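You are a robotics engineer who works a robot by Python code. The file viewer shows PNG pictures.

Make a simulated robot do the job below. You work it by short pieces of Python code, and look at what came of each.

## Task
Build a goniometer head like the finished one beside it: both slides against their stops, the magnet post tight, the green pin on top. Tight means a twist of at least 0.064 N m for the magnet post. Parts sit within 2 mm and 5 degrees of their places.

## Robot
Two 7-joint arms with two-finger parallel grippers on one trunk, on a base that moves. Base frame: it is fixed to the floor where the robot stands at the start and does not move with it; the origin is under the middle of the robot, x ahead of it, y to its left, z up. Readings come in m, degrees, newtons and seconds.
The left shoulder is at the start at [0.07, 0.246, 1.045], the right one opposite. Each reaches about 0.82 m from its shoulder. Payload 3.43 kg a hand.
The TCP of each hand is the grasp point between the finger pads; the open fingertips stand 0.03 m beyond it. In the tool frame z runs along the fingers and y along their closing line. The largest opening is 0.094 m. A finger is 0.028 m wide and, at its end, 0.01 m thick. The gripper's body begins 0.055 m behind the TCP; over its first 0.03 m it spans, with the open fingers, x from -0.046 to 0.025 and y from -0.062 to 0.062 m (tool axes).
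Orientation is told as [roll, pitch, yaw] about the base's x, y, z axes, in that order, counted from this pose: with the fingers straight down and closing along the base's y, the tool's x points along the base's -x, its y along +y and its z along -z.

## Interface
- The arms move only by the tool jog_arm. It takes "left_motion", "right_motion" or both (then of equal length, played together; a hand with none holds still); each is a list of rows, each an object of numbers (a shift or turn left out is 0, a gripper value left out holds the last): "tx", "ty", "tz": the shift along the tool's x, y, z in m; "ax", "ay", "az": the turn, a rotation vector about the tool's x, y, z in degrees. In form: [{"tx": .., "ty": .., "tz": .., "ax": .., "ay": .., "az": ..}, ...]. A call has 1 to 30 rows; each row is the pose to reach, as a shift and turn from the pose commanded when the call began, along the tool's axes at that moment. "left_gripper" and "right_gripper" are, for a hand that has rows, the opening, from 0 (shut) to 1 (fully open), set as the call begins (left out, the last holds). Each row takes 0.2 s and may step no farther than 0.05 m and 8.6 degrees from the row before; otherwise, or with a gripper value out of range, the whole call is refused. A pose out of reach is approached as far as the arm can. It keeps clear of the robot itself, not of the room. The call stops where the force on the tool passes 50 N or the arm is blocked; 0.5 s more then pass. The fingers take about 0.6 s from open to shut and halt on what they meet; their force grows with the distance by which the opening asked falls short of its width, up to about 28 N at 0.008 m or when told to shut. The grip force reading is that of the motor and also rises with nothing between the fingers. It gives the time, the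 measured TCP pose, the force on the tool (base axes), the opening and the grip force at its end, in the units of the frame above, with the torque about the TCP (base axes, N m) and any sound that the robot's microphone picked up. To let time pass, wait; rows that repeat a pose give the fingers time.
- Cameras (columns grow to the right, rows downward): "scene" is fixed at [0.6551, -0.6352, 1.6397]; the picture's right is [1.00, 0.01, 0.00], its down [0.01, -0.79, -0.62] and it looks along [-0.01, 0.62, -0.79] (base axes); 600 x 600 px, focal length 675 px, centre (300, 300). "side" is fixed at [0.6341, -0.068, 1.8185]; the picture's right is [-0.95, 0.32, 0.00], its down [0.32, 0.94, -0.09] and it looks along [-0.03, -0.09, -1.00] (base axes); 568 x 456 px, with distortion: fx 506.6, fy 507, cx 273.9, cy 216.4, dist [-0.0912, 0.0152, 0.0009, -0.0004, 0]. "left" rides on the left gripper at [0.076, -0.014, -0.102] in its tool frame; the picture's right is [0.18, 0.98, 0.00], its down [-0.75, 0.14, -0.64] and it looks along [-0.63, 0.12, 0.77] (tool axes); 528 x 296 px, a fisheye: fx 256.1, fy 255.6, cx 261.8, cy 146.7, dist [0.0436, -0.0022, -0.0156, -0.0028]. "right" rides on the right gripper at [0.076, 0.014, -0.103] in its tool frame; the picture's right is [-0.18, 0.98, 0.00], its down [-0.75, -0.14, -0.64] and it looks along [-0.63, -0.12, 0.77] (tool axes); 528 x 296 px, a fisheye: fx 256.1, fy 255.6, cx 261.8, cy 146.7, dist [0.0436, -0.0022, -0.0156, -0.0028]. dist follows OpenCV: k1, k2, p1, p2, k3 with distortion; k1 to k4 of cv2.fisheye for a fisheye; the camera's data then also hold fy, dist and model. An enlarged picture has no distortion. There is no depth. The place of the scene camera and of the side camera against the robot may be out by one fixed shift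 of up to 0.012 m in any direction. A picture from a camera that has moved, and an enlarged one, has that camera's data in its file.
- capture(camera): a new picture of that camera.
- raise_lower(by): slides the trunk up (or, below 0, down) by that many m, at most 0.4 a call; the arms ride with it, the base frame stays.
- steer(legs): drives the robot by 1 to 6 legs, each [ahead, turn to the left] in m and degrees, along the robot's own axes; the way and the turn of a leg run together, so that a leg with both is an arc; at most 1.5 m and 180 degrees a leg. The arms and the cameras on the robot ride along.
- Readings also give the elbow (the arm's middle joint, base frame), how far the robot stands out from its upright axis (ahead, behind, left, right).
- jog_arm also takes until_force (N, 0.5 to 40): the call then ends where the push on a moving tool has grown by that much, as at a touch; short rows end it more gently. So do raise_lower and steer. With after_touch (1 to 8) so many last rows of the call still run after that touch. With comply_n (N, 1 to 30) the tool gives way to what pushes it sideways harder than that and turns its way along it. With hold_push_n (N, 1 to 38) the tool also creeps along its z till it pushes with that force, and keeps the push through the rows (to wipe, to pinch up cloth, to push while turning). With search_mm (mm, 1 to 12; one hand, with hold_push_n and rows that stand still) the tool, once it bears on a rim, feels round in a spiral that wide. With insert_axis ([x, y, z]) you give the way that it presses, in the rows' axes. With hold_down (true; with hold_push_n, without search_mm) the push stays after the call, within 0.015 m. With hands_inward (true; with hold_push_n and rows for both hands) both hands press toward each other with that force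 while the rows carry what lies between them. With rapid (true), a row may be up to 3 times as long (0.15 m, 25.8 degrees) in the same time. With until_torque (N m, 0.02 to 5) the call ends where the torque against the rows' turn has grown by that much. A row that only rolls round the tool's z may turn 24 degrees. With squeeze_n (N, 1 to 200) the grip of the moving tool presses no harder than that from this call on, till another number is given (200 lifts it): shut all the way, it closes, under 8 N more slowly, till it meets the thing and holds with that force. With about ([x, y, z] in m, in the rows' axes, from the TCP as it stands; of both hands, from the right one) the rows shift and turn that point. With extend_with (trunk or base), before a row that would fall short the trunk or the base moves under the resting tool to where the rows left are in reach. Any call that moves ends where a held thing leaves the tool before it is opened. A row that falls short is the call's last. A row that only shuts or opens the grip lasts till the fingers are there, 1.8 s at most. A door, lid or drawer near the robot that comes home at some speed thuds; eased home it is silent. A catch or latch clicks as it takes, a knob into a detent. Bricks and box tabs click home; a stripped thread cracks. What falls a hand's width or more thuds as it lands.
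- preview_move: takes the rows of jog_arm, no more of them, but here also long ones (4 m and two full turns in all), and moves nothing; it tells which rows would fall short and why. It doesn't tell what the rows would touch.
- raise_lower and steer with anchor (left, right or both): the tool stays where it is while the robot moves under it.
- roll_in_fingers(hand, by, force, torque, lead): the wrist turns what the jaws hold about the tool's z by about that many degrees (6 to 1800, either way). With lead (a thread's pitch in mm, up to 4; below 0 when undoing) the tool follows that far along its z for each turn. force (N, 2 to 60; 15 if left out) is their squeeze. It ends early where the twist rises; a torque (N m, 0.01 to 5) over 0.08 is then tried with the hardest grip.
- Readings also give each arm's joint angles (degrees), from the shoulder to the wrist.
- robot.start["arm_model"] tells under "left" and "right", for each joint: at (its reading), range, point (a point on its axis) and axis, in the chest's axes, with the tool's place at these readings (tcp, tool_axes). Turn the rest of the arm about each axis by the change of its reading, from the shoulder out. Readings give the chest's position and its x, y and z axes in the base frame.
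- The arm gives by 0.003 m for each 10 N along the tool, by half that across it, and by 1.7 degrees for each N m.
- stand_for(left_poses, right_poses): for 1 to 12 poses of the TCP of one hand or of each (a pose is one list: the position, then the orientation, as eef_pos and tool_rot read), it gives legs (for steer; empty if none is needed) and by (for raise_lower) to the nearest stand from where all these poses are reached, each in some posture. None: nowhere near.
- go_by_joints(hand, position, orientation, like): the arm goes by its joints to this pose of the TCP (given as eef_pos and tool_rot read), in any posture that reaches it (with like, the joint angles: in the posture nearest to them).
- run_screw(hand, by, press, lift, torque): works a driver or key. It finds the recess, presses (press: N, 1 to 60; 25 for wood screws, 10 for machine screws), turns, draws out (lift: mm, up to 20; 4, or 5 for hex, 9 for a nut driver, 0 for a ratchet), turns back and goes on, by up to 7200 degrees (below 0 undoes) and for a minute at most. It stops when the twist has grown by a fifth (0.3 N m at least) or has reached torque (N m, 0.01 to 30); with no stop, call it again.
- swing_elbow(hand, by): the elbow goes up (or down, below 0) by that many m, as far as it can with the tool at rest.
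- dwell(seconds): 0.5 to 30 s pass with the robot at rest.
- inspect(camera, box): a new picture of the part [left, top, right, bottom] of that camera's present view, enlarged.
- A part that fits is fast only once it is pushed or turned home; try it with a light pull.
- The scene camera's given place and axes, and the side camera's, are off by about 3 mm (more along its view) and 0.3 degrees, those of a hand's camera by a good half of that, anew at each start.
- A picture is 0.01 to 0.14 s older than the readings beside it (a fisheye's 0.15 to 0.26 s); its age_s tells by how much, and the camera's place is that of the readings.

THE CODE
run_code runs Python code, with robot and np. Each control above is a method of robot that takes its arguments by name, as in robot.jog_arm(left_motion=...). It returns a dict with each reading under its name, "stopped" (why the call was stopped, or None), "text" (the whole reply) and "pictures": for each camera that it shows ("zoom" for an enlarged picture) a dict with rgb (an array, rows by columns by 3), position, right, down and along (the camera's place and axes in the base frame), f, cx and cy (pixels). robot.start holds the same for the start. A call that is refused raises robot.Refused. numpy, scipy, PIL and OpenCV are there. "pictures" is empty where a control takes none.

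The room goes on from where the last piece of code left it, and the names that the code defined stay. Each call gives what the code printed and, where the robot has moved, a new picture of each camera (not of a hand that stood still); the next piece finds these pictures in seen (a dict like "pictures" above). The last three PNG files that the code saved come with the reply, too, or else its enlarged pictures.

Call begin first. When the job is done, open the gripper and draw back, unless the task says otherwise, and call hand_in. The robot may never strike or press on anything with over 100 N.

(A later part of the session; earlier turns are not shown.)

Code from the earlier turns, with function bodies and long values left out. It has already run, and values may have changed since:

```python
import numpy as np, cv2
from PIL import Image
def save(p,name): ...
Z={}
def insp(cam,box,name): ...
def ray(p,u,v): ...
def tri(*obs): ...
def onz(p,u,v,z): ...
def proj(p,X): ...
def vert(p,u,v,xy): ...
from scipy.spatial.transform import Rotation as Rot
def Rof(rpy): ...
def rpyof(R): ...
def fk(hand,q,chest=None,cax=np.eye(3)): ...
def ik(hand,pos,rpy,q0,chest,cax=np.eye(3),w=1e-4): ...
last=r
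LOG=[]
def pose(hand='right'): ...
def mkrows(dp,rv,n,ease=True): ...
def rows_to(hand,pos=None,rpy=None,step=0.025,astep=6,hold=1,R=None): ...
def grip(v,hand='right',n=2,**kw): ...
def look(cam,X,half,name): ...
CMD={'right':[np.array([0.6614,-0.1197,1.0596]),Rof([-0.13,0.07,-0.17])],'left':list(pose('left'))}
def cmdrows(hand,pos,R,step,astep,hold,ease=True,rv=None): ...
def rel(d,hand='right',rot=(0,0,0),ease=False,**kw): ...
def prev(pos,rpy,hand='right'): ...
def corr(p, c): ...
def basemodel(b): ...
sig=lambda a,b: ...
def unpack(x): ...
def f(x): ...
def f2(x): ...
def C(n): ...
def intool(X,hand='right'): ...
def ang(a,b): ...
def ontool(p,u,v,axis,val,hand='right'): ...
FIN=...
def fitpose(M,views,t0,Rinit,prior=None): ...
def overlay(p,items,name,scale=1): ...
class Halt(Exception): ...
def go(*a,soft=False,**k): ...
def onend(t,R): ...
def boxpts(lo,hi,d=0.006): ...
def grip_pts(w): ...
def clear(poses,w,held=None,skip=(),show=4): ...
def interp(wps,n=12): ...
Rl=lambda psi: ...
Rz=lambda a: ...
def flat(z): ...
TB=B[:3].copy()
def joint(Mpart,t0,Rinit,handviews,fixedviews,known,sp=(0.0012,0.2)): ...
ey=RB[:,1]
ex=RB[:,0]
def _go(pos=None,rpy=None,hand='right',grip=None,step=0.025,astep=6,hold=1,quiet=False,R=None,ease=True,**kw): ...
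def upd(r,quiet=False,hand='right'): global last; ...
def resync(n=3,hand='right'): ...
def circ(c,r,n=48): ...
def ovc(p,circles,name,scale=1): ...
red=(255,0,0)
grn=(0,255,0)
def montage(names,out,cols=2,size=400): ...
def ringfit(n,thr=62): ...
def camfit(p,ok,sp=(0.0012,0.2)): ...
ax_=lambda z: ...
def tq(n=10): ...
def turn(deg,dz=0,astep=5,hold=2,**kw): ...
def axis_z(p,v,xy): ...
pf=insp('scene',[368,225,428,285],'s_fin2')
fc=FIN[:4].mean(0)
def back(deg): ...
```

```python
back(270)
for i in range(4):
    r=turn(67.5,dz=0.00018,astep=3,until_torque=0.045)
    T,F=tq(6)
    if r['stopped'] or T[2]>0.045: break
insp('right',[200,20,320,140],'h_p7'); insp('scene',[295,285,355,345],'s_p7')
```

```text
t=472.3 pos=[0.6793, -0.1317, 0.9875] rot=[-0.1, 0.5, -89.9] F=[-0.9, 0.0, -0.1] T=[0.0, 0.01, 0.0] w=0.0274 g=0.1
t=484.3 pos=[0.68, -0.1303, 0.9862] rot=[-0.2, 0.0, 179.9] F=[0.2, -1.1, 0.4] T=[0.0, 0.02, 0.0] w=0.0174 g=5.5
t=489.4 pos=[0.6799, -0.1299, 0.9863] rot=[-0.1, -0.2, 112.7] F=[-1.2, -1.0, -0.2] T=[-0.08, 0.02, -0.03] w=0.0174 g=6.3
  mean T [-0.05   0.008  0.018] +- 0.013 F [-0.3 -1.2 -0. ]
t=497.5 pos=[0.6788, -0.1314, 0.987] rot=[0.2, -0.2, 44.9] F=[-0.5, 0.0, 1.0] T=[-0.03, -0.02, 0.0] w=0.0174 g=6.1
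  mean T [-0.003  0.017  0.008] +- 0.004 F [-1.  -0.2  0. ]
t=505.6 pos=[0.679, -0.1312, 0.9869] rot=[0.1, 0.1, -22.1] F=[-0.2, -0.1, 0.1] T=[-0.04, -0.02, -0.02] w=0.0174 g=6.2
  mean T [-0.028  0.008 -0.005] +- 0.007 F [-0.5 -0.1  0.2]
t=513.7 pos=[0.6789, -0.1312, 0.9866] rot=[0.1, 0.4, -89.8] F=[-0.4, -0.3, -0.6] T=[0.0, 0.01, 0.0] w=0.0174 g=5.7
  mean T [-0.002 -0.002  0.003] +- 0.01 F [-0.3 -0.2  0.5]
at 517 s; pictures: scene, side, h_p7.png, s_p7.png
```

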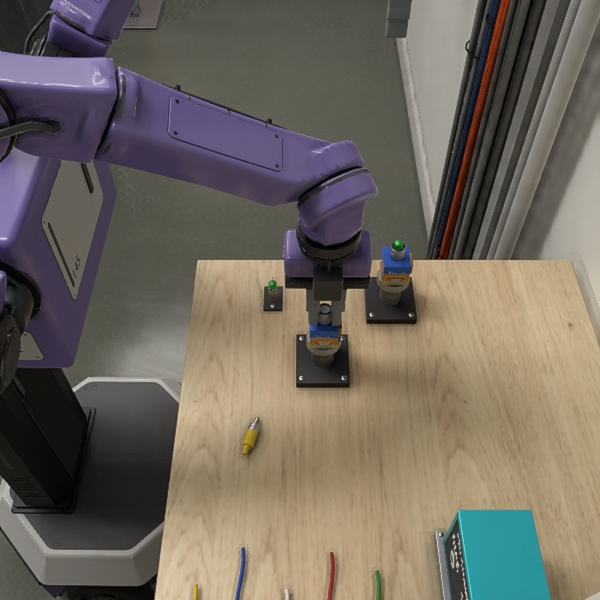

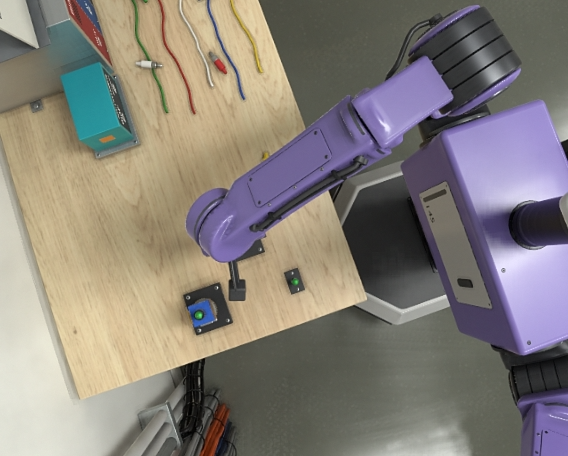

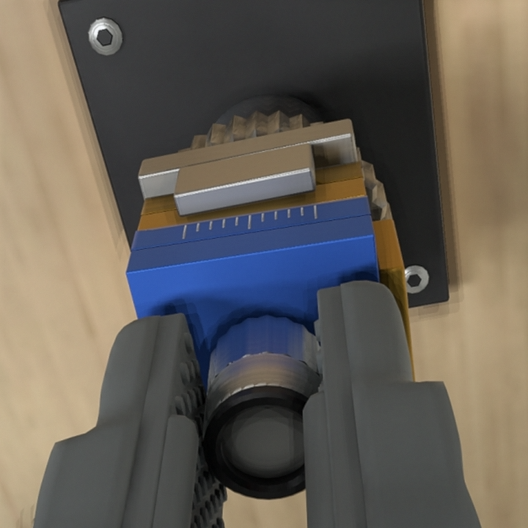

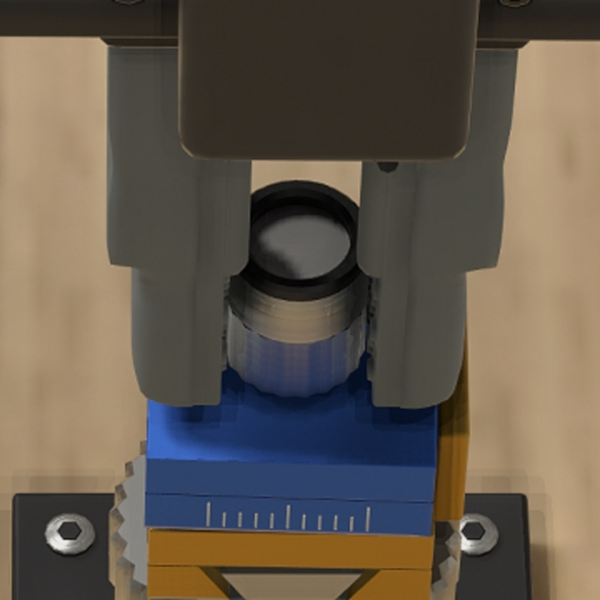

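```python
back(270)
for i in range(5):
    r=turn(54,dz=0.0001,astep=2.5,until_torque=0.045)
    T,F=tq(6)
    if r['stopped'] or T[2]>0.04: break
insp('right',[200,20,320,140],'h_p8'); insp('scene',[295,285,355,345],'s_p8')
```

```text
t=517.5 pos=[0.679, -0.1311, 0.9865] rot=[0.1, 0.4, -89.8] F=[-0.2, 0.0, 0.7] T=[0.02, 0.0, 0.03] w=0.0274 g=0.1
t=529.6 pos=[0.6799, -0.1304, 0.9857] rot=[-0.4, 0.1, -180.0] F=[-0.1, -0.9, -0.2] T=[-0.03, 0.0, -0.03] w=0.0173 g=4.9
t=534.5 pos=[0.6791, -0.1315, 0.9861] rot=[-0.3, 0.0, 126.1] F=[-0.2, 0.8, 0.1] T=[0.01, 0.01, -0.01] w=0.0173 g=6.0
  mean T [-0.012 -0.007  0.013] +- 0.004 F [-0.4 -0.5  0.5]
t=542.4 pos=[0.6792, -0.1316, 0.9861] rot=[0.1, -0.4, 72.2] F=[-0.2, -0.9, -0.4] T=[-0.02, 0.02, 0.01] w=0.0173 g=5.8
  mean T [-0.012  0.027  0.023] +- 0.005 F [-0.4 -0.  -0.6]
t=550.3 pos=[0.6789, -0.1314, 0.9858] rot=[0.1, 0.0, 18.2] F=[-1.5, 0.8, -0.2] T=[0.01, 0.01, 0.04] w=0.0173 g=5.5
  mean T [ 0.002 -0.008  0.01 ] +- 0.006 F [-0.8  0.1  0.1]
t=558.2 pos=[0.6792, -0.1313, 0.9857] rot=[0.2, 0.4, -35.9] F=[-2.5, -0.4, -0.9] T=[-0.06, 0.06, -0.02] w=0.0173 g=5.5
  mean T [-0.033  0.088  0.005] +- 0.007 F [-2.6 -0.2  0.4]
t=566.9 pos=[0.6789, -0.1313, 0.9858] rot=[0.1, 0.2, -89.8] F=[-0.4, -0.1, 0.8] T=[-0.03, 0.04, 0.01] w=0.0175 g=5.7
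  mean T [0.002 0.017 0.007] +- 0.007 F [-0.4  0.4 -0. ]
at 570 s; pictures: scene, side, h_p8.png, s_p8.png
```

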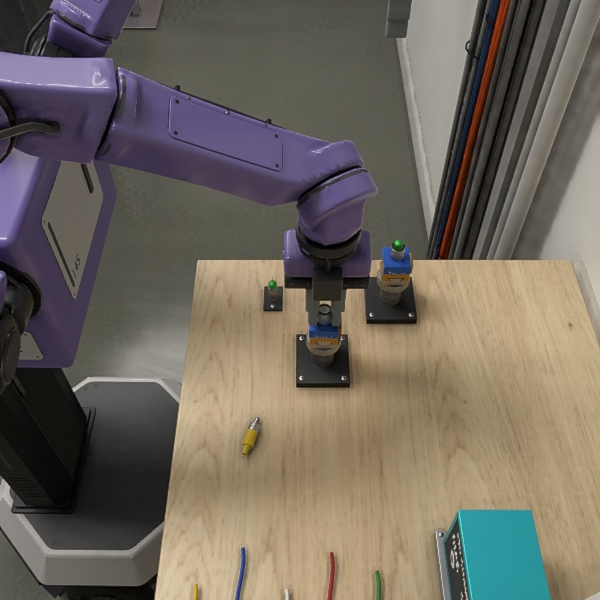

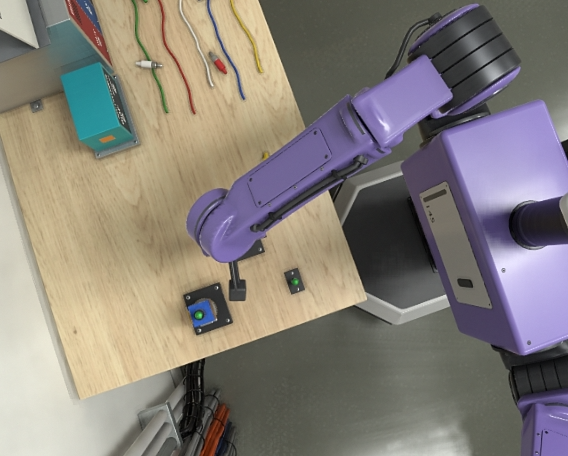

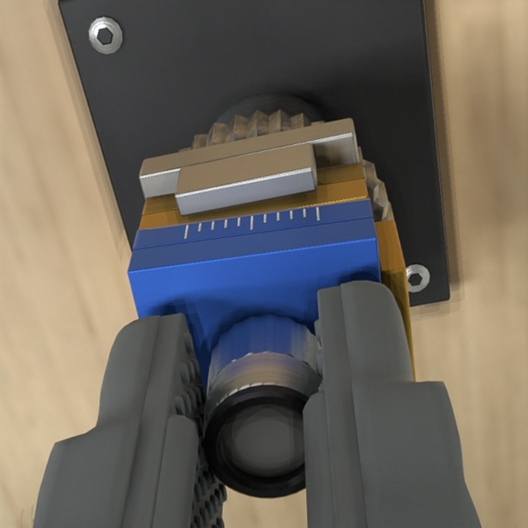

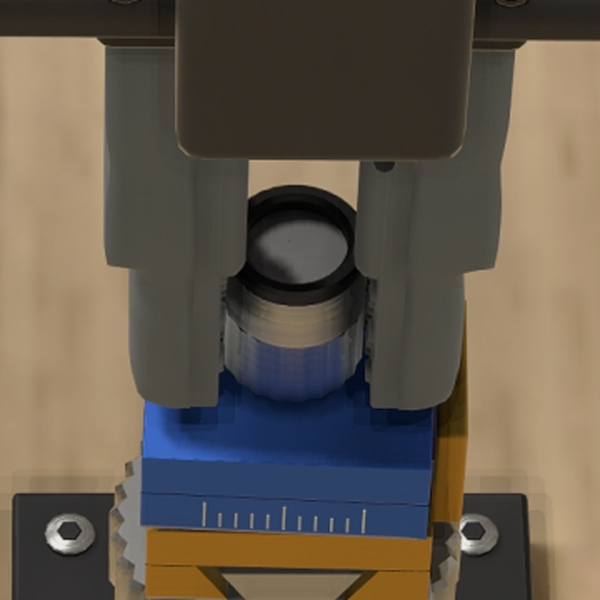

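```python
back(225)
for i in range(7):
    r=turn(30,dz=0.00005,astep=2,until_torque=0.045)
    T,F=tq(8)
    if r['stopped'] or T[2]>0.035: break
insp('right',[200,20,320,140],'h_p9'); insp('scene',[295,285,355,345],'s_p9')
```

```text
t=570.9 pos=[0.6792, -0.1313, 0.9862] rot=[0.1, 0.3, -89.8] F=[0.0, 0.7, -0.4] T=[0.01, 0.06, 0.01] w=0.0274 g=0.0
t=581.1 pos=[0.6806, -0.1299, 0.9866] rot=[-0.1, -0.2, 135.0] F=[-0.8, -0.7, 0.5] T=[-0.01, 0.03, 0.02] w=0.0175 g=7.8
t=582.6 pos=[0.6807, -0.13, 0.9864] rot=[-0.1, -0.2, 129.0] F=[0.8, -0.8, 1.1] T=[-0.01, 0.03, 0.0] w=0.0175 g=8.0
   | stopped in row 4 (right hand): the torque grew by the amount asked; the commanded pose is now the measured one
   turned 6.0
  mean T [ 0.012 -0.01   0.004] +- 0.008 F [-0.   0.2  0.5]
at 587 s; pictures: scene, right, side, h_p9.png, s_p9.png
```

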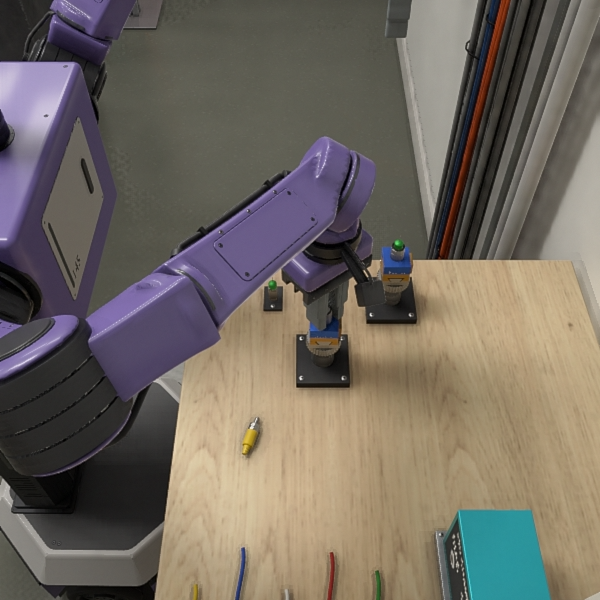

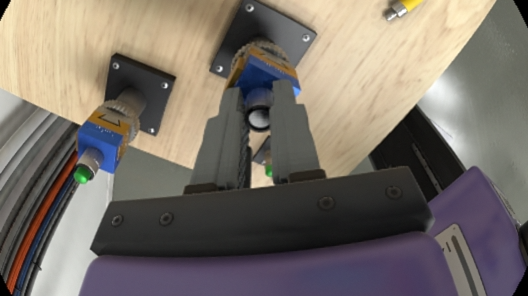

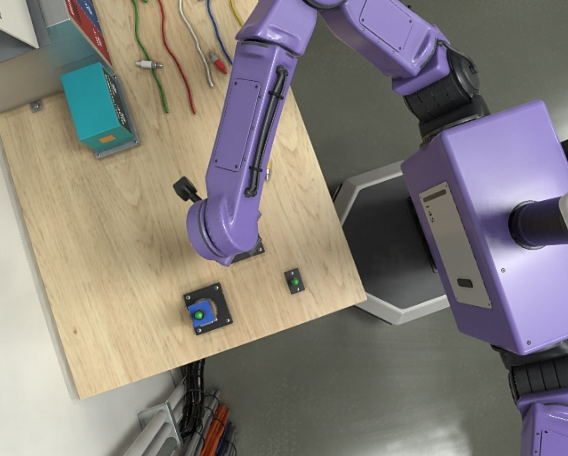

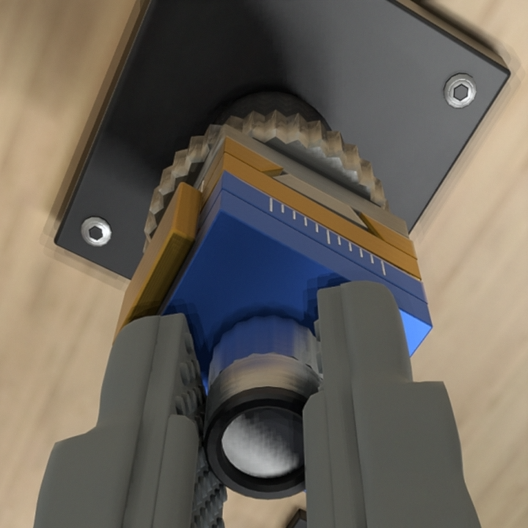

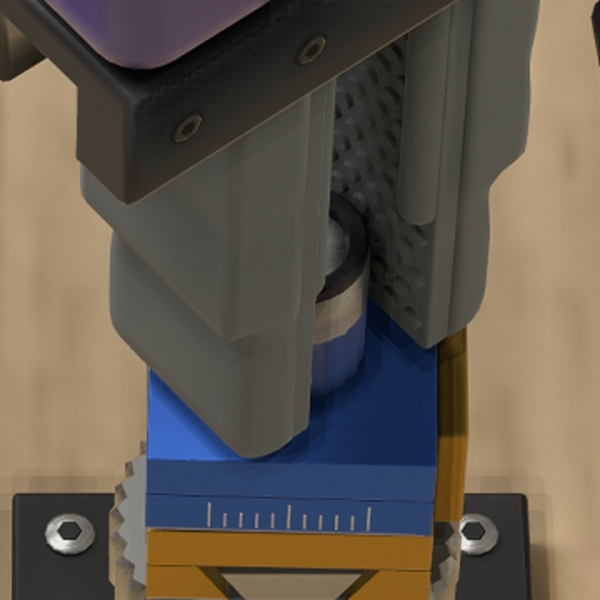

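```python
insp('right',[230,70,290,130],'k0')
tot=0
for i in range(14):
    r=turn(1.5,astep=0.75,hold=2); tot+=1.5
    T,F=tq(12)
    print('  total',tot,last['right_joint angles'][6])
    if r['stopped'] or T[2]>0.082: break
insp('right',[230,70,290,130],'k1'); montage(['k0','k1'],'m',size=528)
```

```text
t=587.5 pos=[0.6805, -0.1302, 0.9863] rot=[0.0, -0.2, 127.7] F=[-1.1, -0.8, -0.4] T=[0.02, -0.01, 0.05] w=0.0175 g=8.1
  mean T [-0.013  0.017  0.044] +- 0.006 F [-0.7 -0.4  0. ]
  total 1.5 -42.5
t=594.5 pos=[0.6804, -0.13, 0.9863] rot=[0.1, -0.1, 126.0] F=[-1.6, -2.9, 0.5] T=[-0.03, 0.0, 0.07] w=0.0175 g=8.1
  mean T [-0.063  0.007  0.055] +- 0.005 F [-0.7 -2.4  0.7]
  total 3.0 -41.1
t=601.5 pos=[0.6803, -0.1298, 0.9863] rot=[0.1, 0.0, 124.6] F=[-0.5, -2.6, -0.1] T=[-0.07, 0.02, 0.08] w=0.0175 g=7.4
  mean T [-0.083  0.003  0.069] +- 0.005 F [-0.3 -2.4  0.3]
  total 4.5 -39.9
t=608.5 pos=[0.6803, -0.1297, 0.9863] rot=[0.2, 0.0, 123.3] F=[-0.2, -1.4, 0.6] T=[0.04, 0.01, 0.08] w=0.0175 g=7.9
  mean T [0.007 0.005 0.053] +- 0.003 F [-0.8 -0.7  0.1]
  total 6.0 -38.7
t=615.5 pos=[0.6803, -0.1299, 0.9863] rot=[0.2, 0.0, 121.6] F=[-0.4, -0.4, 0.2] T=[0.03, 0.02, 0.06] w=0.0175 g=7.6
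  mean T [ 0.006 -0.005  0.053] +- 0.005 F [-0.2 -0.3  0.1]
  total 7.5 -37.5
t=622.6 pos=[0.6804, -0.1301, 0.9863] rot=[0.2, 0.1, 120.3] F=[-0.9, -0.3, 0.6] T=[0.02, 0.01, 0.05] w=0.0174 g=7.6
  mean T [-0.012  0.007  0.068] +- 0.006 F [-0.2 -0.3  0.3]
  total 9.0 -36.5
t=629.6 pos=[0.6805, -0.1303, 0.9863] rot=[0.2, 0.0, 118.7] F=[1.1, 0.0, 1.2] T=[-0.02, -0.01, 0.04] w=0.0175 g=8.3
  mean T [0.003 0.004 0.061] +- 0.006 F [-0.2 -0.2  0.5]
  total 10.5 -35.3
t=636.6 pos=[0.6804, -0.13, 0.9863] rot=[0.2, 0.1, 117.4] F=[-0.7, -1.6, 0.4] T=[-0.05, -0.03, 0.03] w=0.0173 g=8.7
  mean T [-0.06  -0.004  0.055] +- 0.006 F [-0.1 -2.2  0.2]
  total 12.0 -34.2
t=643.6 pos=[0.6807, -0.1302, 0.9863] rot=[0.3, -0.1, 115.7] F=[-2.9, -1.2, 0.8] T=[-0.05, 0.06, 0.06] w=0.0173 g=8.4
  mean T [-0.045  0.061  0.062] +- 0.005 F [-2.4 -1.7 -0.1]
  total 13.5 -33.1
t=650.6 pos=[0.6804, -0.1301, 0.9863] rot=[-0.1, 0.0, 114.1] F=[0.0, -2.1, 1.1] T=[-0.09, 0.0, 0.07] w=0.0173 g=8.6
  mean T [-0.058  0.013  0.032] +- 0.006 F [-0.4 -2.4  0.4]
  total 15.0 -31.6
t=657.6 pos=[0.6803, -0.13, 0.9863] rot=[0.0, 0.1, 112.6] F=[-0.7, -0.4, 0.3] T=[-0.04, 0.02, 0.06] w=0.0173 g=9.0
  mean T [0.002 0.023 0.034] +- 0.005 F [-0.8 -0.3  0.3]
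  total 16.5 -30.4
t=664.6 pos=[0.6803, -0.1298, 0.9863] rot=[0.1, 0.0, 111.0] F=[-0.5, -1.5, 0.4] T=[-0.05, 0.05, 0.02] w=0.0173 g=8.6
  mean T [-0.064  0.015  0.027] +- 0.006 F [-0.5 -2.1  0.5]
  total 18.0 -29.2
t=671.6 pos=[0.6802, -0.1297, 0.9863] rot=[0.1, 0.1, 109.5] F=[-0.1, -0.6, -0.5] T=[0.03, 0.01, 0.03] w=0.0173 g=8.2
  mean T [-0.003  0.009  0.028] +- 0.007 F [-1.  0. -0.]
  total 19.5 -28.0
t=678.6 pos=[0.6803, -0.1299, 0.9863] rot=[0.0, 0.0, 108.0] F=[-0.5, 0.7, 0.7] T=[-0.02, 0.02, 0.02] w=0.0175 g=7.7
  mean T [-0.012 -0.003  0.013] +- 0.005 F [-0.3 -0.8  0.4]
  total 21.0 -26.8
at 685 s; pictures: scene, right, side, k0.png, k1.png, m.png
```

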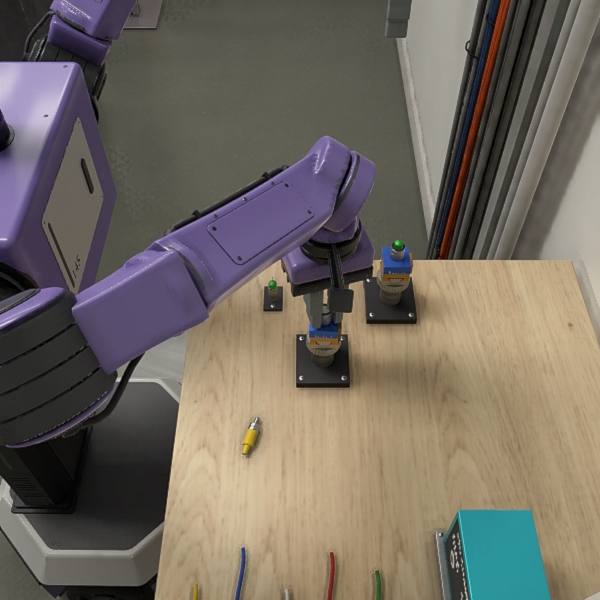

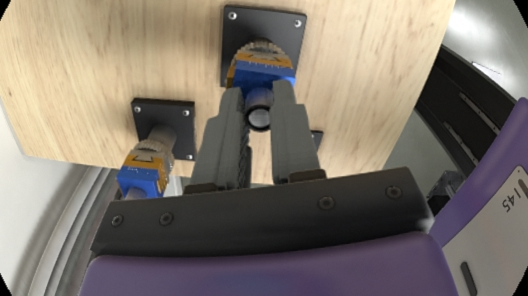

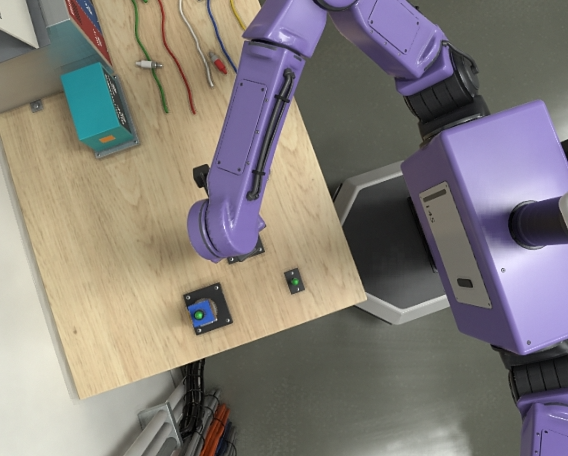

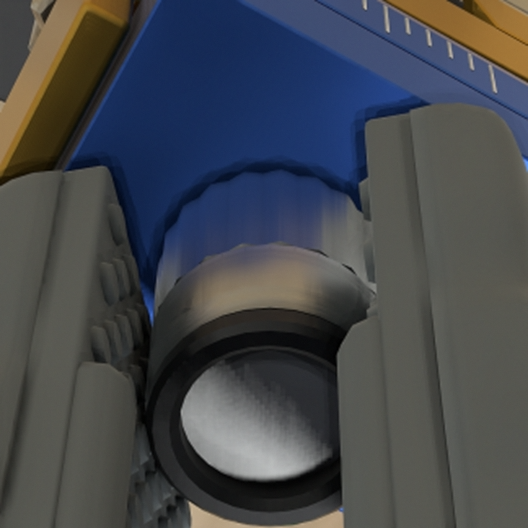

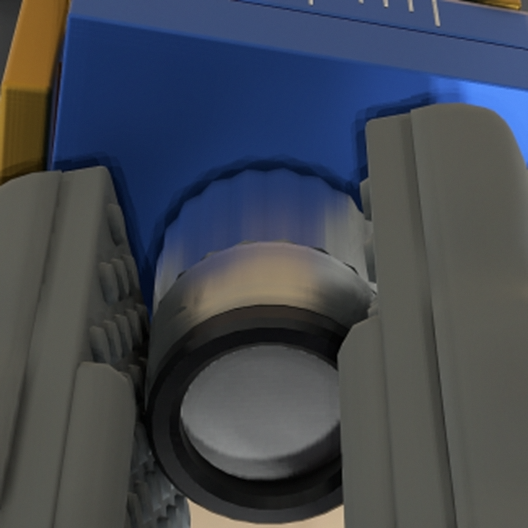

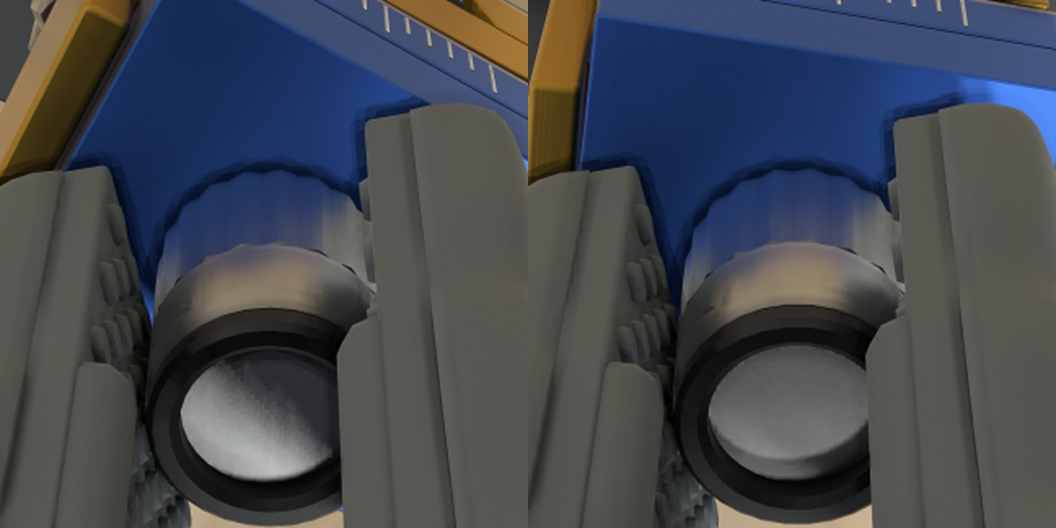

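```python
grip(0.0,n=5,squeeze_n=20)
KB=[240,84,280,124]
insp('right',KB,'k0'); T,F=tq(12)
names=['k0'];tot=0
for i in range(8):
    r=turn(1.0,astep=0.5,hold=2); tot+=1
    T,F=tq(12)
    print('  total',tot)
    if i%2==1 or T[2]>0.085: insp('right',KB,f'k{i+1}'); names.append(f'k{i+1}')
    if r['stopped'] or T[2]>0.085: break
print(names); montage(names,'m',cols=3,size=400)
```

```text
t=685.8 pos=[0.6803, -0.1299, 0.9863] rot=[0.0, 0.0, 108.0] F=[0.4, -0.1, 0.2] T=[-0.01, 0.0, 0.02] w=0.0172 g=16.9
  mean T [0.008 0.002 0.012] +- 0.006 F [-0.4 -0.1  0.5]
t=692.8 pos=[0.6803, -0.13, 0.9863] rot=[0.1, 0.2, 106.9] F=[-0.5, 0.2, 0.5] T=[0.0, 0.03, 0.04] w=0.0172 g=16.4
  mean T [-0.     0.002  0.033] +- 0.004 F [-0.3 -0.4  0. ]
  total 1
t=699.8 pos=[0.6804, -0.1301, 0.9863] rot=[0.1, 0.1, 106.0] F=[-2.6, 0.1, 0.0] T=[-0.03, 0.05, 0.04] w=0.0172 g=16.5
  mean T [-0.008  0.061  0.043] +- 0.003 F [-2.7 -0.4  0.3]
  total 2
t=706.8 pos=[0.6807, -0.13, 0.9864] rot=[0.5, 0.0, 105.0] F=[-2.8, -2.2, -0.4] T=[-0.06, 0.07, 0.06] w=0.0172 g=16.2
  mean T [-0.041  0.068  0.048] +- 0.011 F [-2.1 -1.1 -0.3]
  total 3
t=713.8 pos=[0.6805, -0.1297, 0.9865] rot=[0.3, 0.2, 103.9] F=[-1.4, -2.5, 0.5] T=[-0.05, 0.01, 0.02] w=0.017 g=16.4
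  mean T [-0.066 -0.007  0.049] +- 0.005 F [-0.9 -2.2  0.7]
  total 4
t=720.8 pos=[0.6805, -0.1299, 0.9864] rot=[0.3, 0.1, 103.2] F=[-2.0, -1.6, 0.0] T=[-0.01, 0.02, 0.09] w=0.017 g=16.7
  mean T [-0.007  0.07   0.082] +- 0.006 F [-2.6 -1.1 -0.2]
  total 5
t=727.8 pos=[0.6804, -0.13, 0.9863] rot=[0.2, 0.0, 102.3] F=[-3.6, -0.2, 0.7] T=[-0.01, 0.08, 0.12] w=0.017 g=16.7
  mean T [-0.008  0.098  0.053] +- 0.006 F [-2.8 -0.7  0.1]
  total 6
t=734.9 pos=[0.6803, -0.1302, 0.9863] rot=[0.0, -0.3, 101.1] F=[-0.2, 0.1, -0.6] T=[-0.05, 0.03, 0.06] w=0.017 g=16.2
  mean T [-0.008  0.001  0.028] +- 0.004 F [-0.6  0.1  0.4]
  total 7
t=741.9 pos=[0.6802, -0.1301, 0.9863] rot=[0.0, -0.1, 100.4] F=[-0.7, -1.6, 0.1] T=[-0.03, 0.01, 0.08] w=0.017 g=16.6
  mean T [-0.071  0.     0.064] +- 0.005 F [-0.3 -2.7  0.4]
  total 8
['k0', 'k2', 'k4', 'k6', 'k8']
at 748 s; pictures: scene, right, side, k6.png, k8.png, m.png
```

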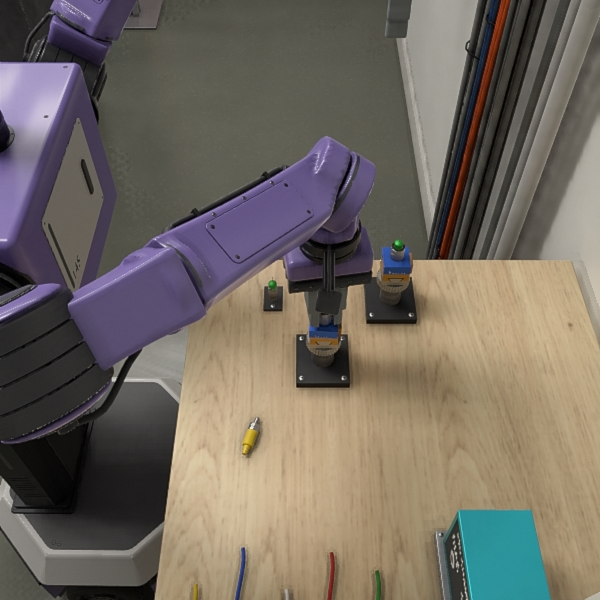

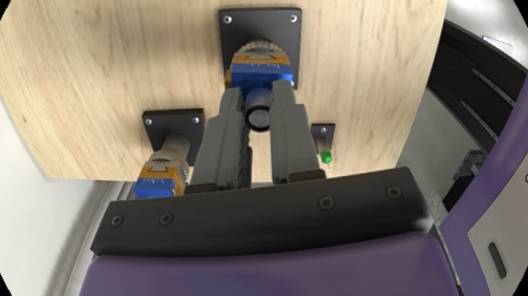

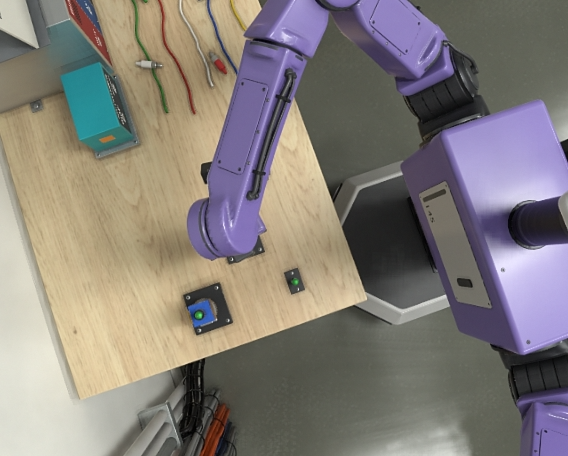

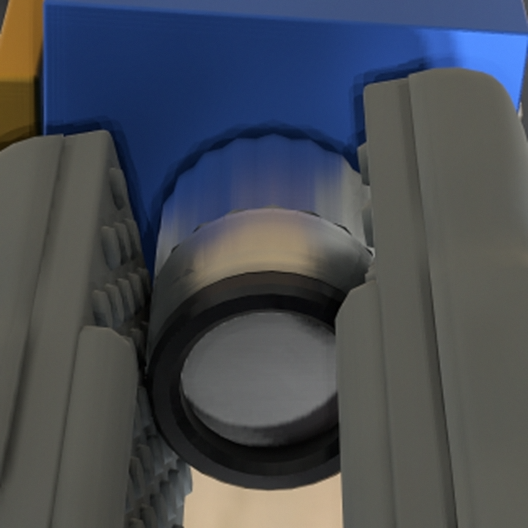

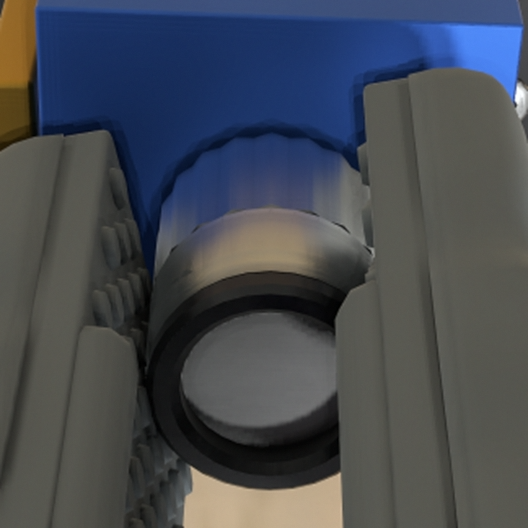

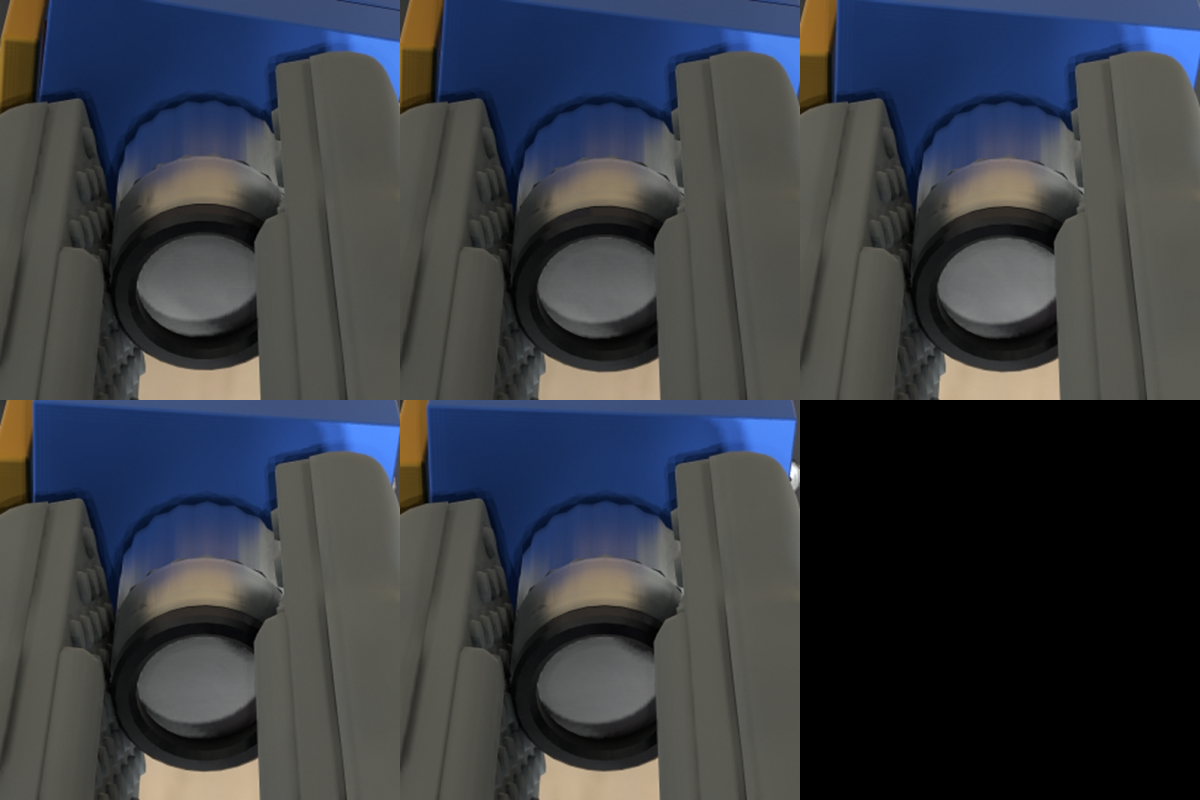

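```python
insp('scene',[295,295,355,355],'s_p10')
rows=[]
for n in names:
    im=Z[n]['rgb'][105:265,140:380].astype(np.float32)
    im=np.clip(im*1.8,0,255).astype(np.uint8)
    im=cv2.resize(im,None,fx=2,fy=2,interpolation=cv2.INTER_CUBIC)
    for x in range(0,480,60): im[:12,x]=(255,255,0); im[-12:,x]=(255,255,0)
    rows.append(im)
rows.append(np.zeros_like(rows[0]))
Image.fromarray(np.hstack([np.vstack(rows[:3]),np.vstack(rows[3:])])).save('m.png')
print([l['text'] for l in LOG if 'heard' in l['text']].__len__())
```

```text
1
at 748 s; pictures: s_p10.png, m.png
```

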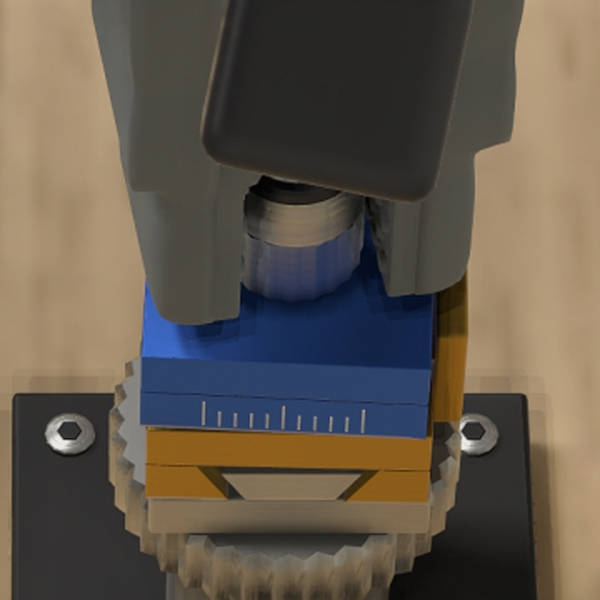

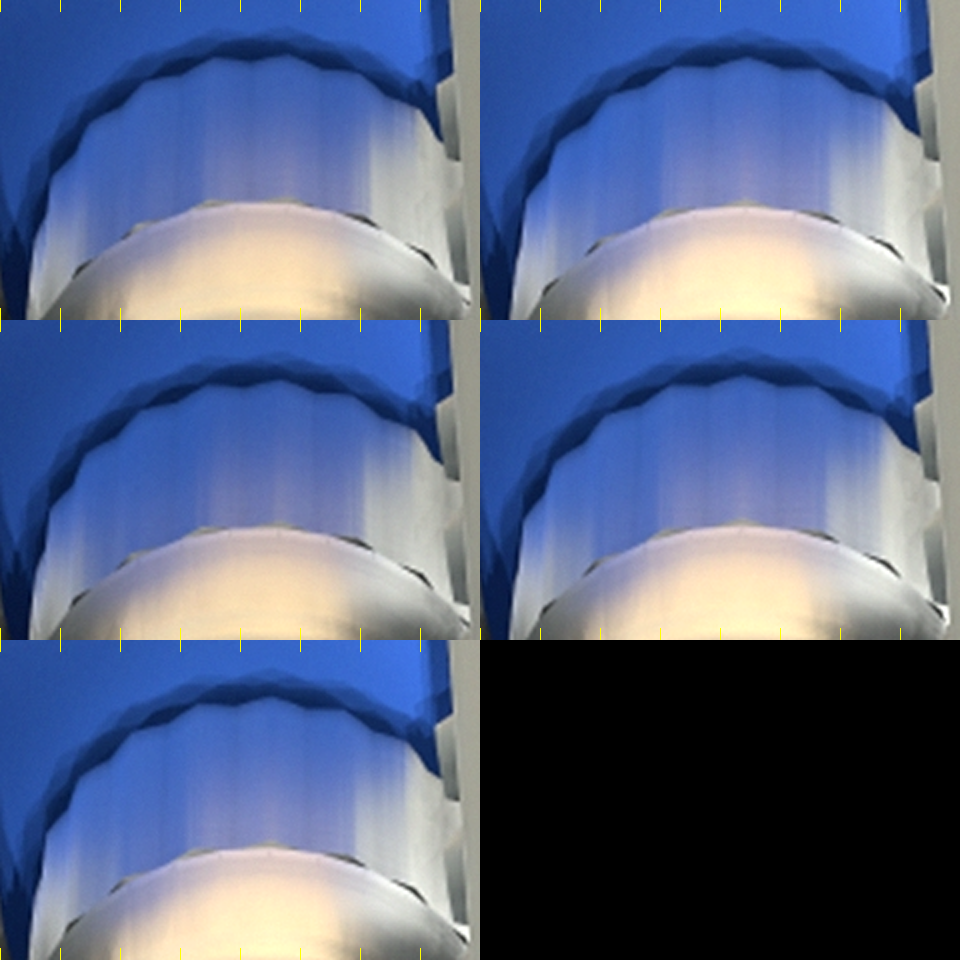

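```python
grip(0.26,n=2)
T0,F0=tq(16)
grip(0.0,n=5,squeeze_n=200)
insp('right',KB,'k0'); T,F=tq(8)
names=['k0'];tot=0
for i in range(8):
    r=turn(1.0,astep=0.5,hold=2); tot+=1
    T,F=tq(12)
    print('  total',tot)
    done=T[2]>0.095
    if i%2==1 or done: insp('right',KB,f'k{i+1}'); names.append(f'k{i+1}')
    if r['stopped'] or done: break
def knurl(names):
    rows=[]
    for n in names:
        im=np.clip(Z[n]['rgb'][105:265,140:380].astype(np.float32)*1.8,0,255).astype(np.uint8)
        im=cv2.resize(im,None,fx=2,fy=2,interpolation=cv2.INTER_CUBIC)
        for x in range(0,480,60): im[:12,x]=(255,255,0); im[-12:,x]=(255,255,0)
        rows.append(im)
    Image.fromarray(np.vstack(rows)).save('m.png')
print(names); knurl(names)
```

```text
t=748.8 pos=[0.6803, -0.1297, 0.9861] rot=[0.0, 0.0, 100.3] F=[0.0, -0.9, 0.1] T=[-0.01, 0.02, 0.03] w=0.0244 g=0.1
  mean T [-0.003 -0.002  0.004] +- 0.004 F [-0.2  0.1  0. ]
t=758.3 pos=[0.6803, -0.1297, 0.9862] rot=[0.1, 0.0, 100.4] F=[0.4, -0.4, 0.1] T=[0.0, 0.02, 0.0] w=0.017 g=27.5
  mean T [0.006 0.011 0.009] +- 0.005 F [-0.3 -0.2  0.3]
t=763.3 pos=[0.6802, -0.1298, 0.9862] rot=[0.1, 0.0, 99.3] F=[0.0, -0.4, 0.4] T=[0.01, 0.04, 0.1] w=0.017 g=28.6
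  mean T [0.001 0.006 0.052] +- 0.006 F [-0.7 -0.   0. ]
  total 1
t=770.3 pos=[0.6803, -0.1298, 0.9862] rot=[0.2, -0.2, 98.5] F=[-2.8, 0.4, 0.1] T=[-0.01, 0.07, 0.11] w=0.017 g=27.7
  mean T [-0.003  0.067  0.085] +- 0.008 F [-3.  -0.2  0.4]
  total 2
t=777.3 pos=[0.6804, -0.1298, 0.9862] rot=[0.3, -0.3, 97.3] F=[-3.5, 0.2, 1.0] T=[0.03, 0.05, 0.1] w=0.017 g=28.0
  mean T [0.002 0.065 0.083] +- 0.005 F [-3.   0.1  0.4]
  total 3
t=784.3 pos=[0.6802, -0.1298, 0.9862] rot=[0.1, -0.1, 96.2] F=[-0.7, -0.3, -0.4] T=[0.01, -0.02, 0.09] w=0.017 g=28.5
  mean T [-0.005 -0.004  0.074] +- 0.006 F [-0.8 -0.3  0.2]
  total 4
t=791.3 pos=[0.6802, -0.1298, 0.9861] rot=[0.1, 0.0, 95.3] F=[0.5, -0.2, -0.3] T=[0.0, 0.0, 0.11] w=0.017 g=27.9
  mean T [-0.002 -0.006  0.08 ] +- 0.006 F [-0.5  0.   0.3]
  total 5
t=798.3 pos=[0.6803, -0.1298, 0.9862] rot=[0.2, 0.0, 94.5] F=[-3.7, -0.1, 0.0] T=[-0.01, 0.07, 0.13] w=0.017 g=28.1
  mean T [-0.008  0.062  0.108] +- 0.007 F [-2.6 -0.3 -0. ]
  total 6
['k0', 'k2', 'k4', 'k6']
at 804 s; pictures: scene, right, side, k4.png, k6.png, m.png
```

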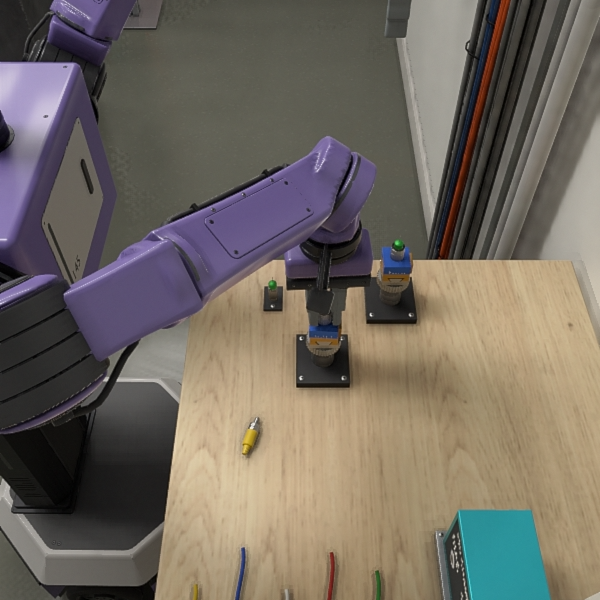

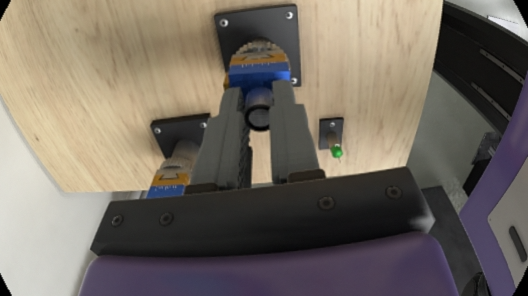

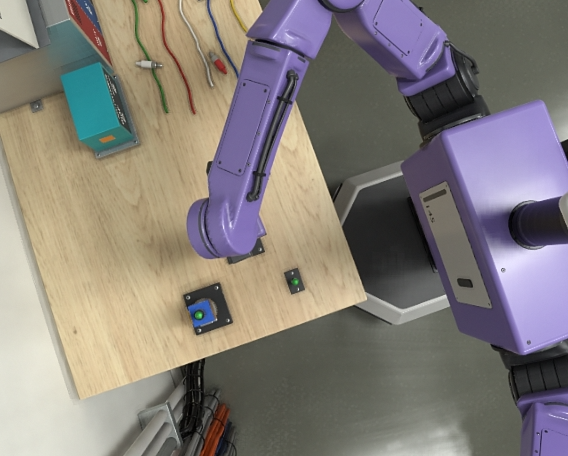

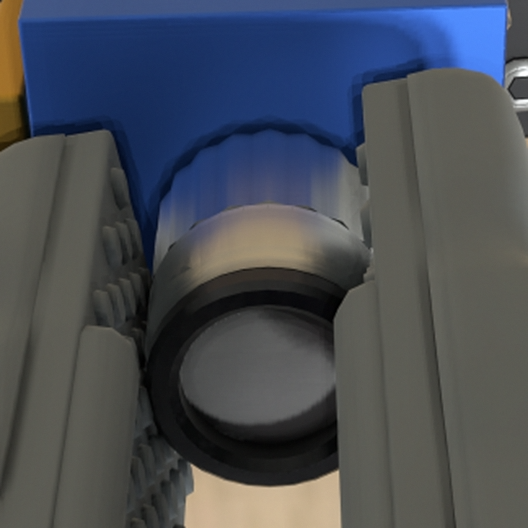

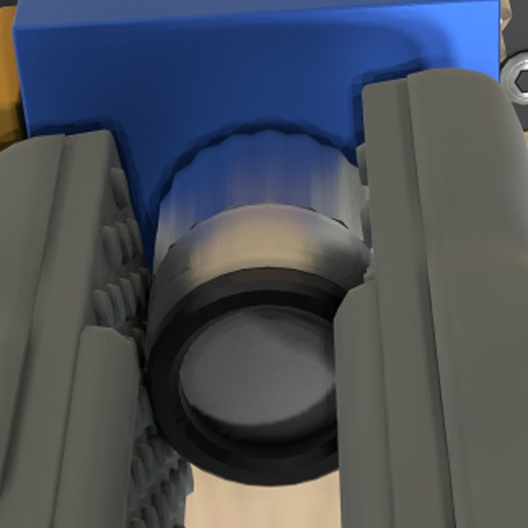

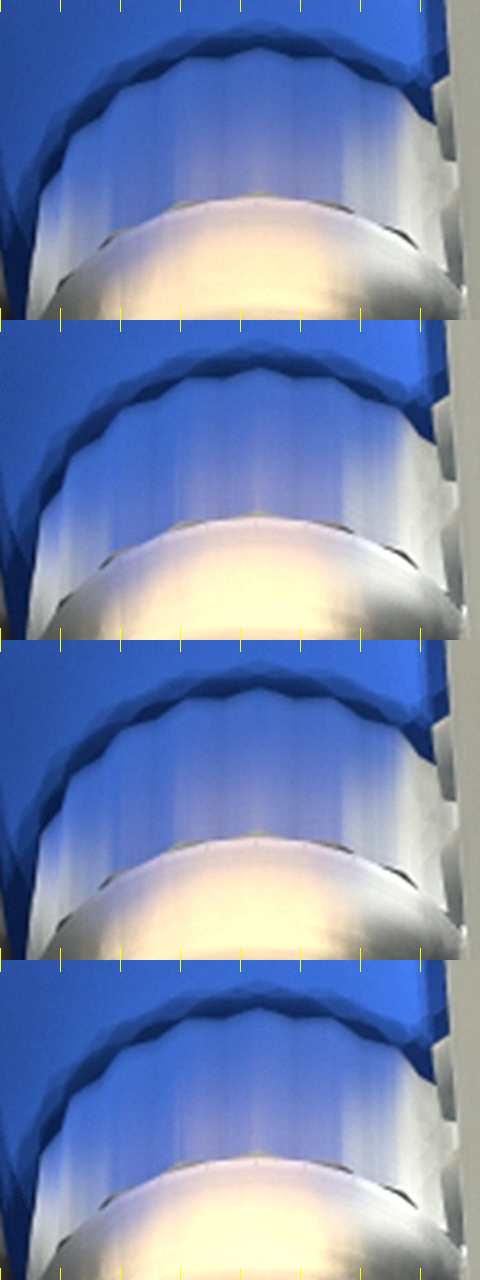

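```python
for i in range(5):
    turn(-0.8,astep=0.4,hold=2); T,F=tq(8)
    if T[2]<-0.012: break
insp('scene',[295,295,355,355],'s_p11')
for i in range(6):
    T,F=tq(3)
    d=(0.0004 if F[0]>-2.2 else 0)*ex+(0.0004 if F[1]>-2.2 else 0)*ey
    if not d.any(): break
    rel(d,hold=2)
tq(8)
insp('scene',[295,295,355,355],'s_p12');insp('right',[200,20,320,140],'h_p12')
```

```text
t=805.3 pos=[0.6803, -0.1298, 0.9862] rot=[0.1, -0.1, 94.9] F=[-0.4, -0.5, -0.2] T=[-0.01, -0.02, 0.0] w=0.017 g=27.6
  mean T [-0.003 -0.006 -0.001] +- 0.008 F [-0.4  0.   0.2]
t=810.2 pos=[0.6804, -0.1298, 0.9862] rot=[0.1, -0.2, 95.4] F=[-0.4, 0.2, 0.3] T=[-0.01, -0.02, 0.01] w=0.017 g=28.0
  mean T [-0.004 -0.016  0.001] +- 0.007 F [-0.4 -0.2  0.4]
t=815.1 pos=[0.6805, -0.1299, 0.9867] rot=[0.1, -0.1, 96.4] F=[-0.3, -0.3, 1.1] T=[-0.01, 0.03, 0.0] w=0.017 g=28.0
  mean T [-0.005  0.026 -0.002] +- 0.005 F [-0.5  0.2  0.1]
t=820.0 pos=[0.681, -0.1298, 0.9863] rot=[0.2, 0.0, 97.2] F=[-0.8, -0.2, 0.8] T=[0.0, 0.06, -0.02] w=0.017 g=27.8
  mean T [0.004 0.078 0.025] +- 0.006 F [-2.2  0.1  0.2]
t=824.9 pos=[0.6807, -0.1306, 0.986] rot=[0.2, -0.1, 97.8] F=[-0.7, 0.1, 0.3] T=[-0.01, 0.02, -0.01] w=0.017 g=27.6
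  mean T [ 0.001  0.02  -0.01 ] +- 0.005 F [-0.4 -0.1  0.1]
  mean T [-0.02  0.02  0.  ] +- 0.005 F [-0.8 -0.6 -0.2]
t=831.2 pos=[0.6794, -0.13, 0.9853] rot=[0.2, 0.0, 97.8] F=[-0.1, -0.7, 0.2] T=[-0.06, 0.02, 0.01] w=0.017 g=28.4
   meas-cmd mm [-0.4  1.8  1.6] deg [-0.33  0.6  -0.2 ]
  mean T [0.023 0.01  0.003] +- 0.01 F [-0.5 -0.3 -0. ]
t=833.4 pos=[0.6794, -0.1302, 0.9851] rot=[0.2, -0.1, 97.8] F=[-0.7, -0.7, -0.7] T=[0.05, -0.04, 0.03] w=0.017 g=28.5
   meas-cmd mm [-0.8  1.2  1.4] deg [-0.23  0.61 -0.2 ]
  mean T [0.007 0.013 0.003] +- 0.003 F [-0.7  0.4  0.2]
t=835.6 pos=[0.6794, -0.1298, 0.9851] rot=[0.2, 0.0, 97.8] F=[-0.9, -1.9, 0.5] T=[-0.05, -0.02, -0.02] w=0.017 g=28.0
   meas-cmd mm [-1.2  1.2  1.4] deg [-0.33  0.6  -0.2 ]
  mean T [-0.063  0.    -0.017] +- 0.01 F [-0.3 -1.8  0.7]
t=837.8 pos=[0.6794, -0.1298, 0.9851] rot=[0.1, 0.0, 97.8] F=[-0.5, -1.6, 0.8] T=[-0.03, 0.0, -0.03] w=0.017 g=28.1
   meas-cmd mm [-1.6  0.8  1.4] deg [-0.31  0.5  -0.2 ]
  mean T [-0.033 -0.003 -0.037] +- 0.017 F [-0.8 -1.7  0.7]
t=840.0 pos=[0.6795, -0.1297, 0.9851] rot=[0.4, 0.0, 97.8] F=[-2.2, -2.7, 0.2] T=[-0.06, 0.05, -0.04] w=0.017 g=27.8
   meas-cmd mm [-1.9  0.5  1.4] deg [-0.35  0.8  -0.2 ]
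  mean T [-0.073  0.063 -0.03 ] +- 0.005 F [-2.6 -2.8  0.7]
  mean T [-0.07   0.044 -0.02 ] +- 0.008 F [-2.5 -2.8  0.7]
at 846 s; pictures: scene, right, side, s_p11.png, s_p12.png, h_p12.png
```

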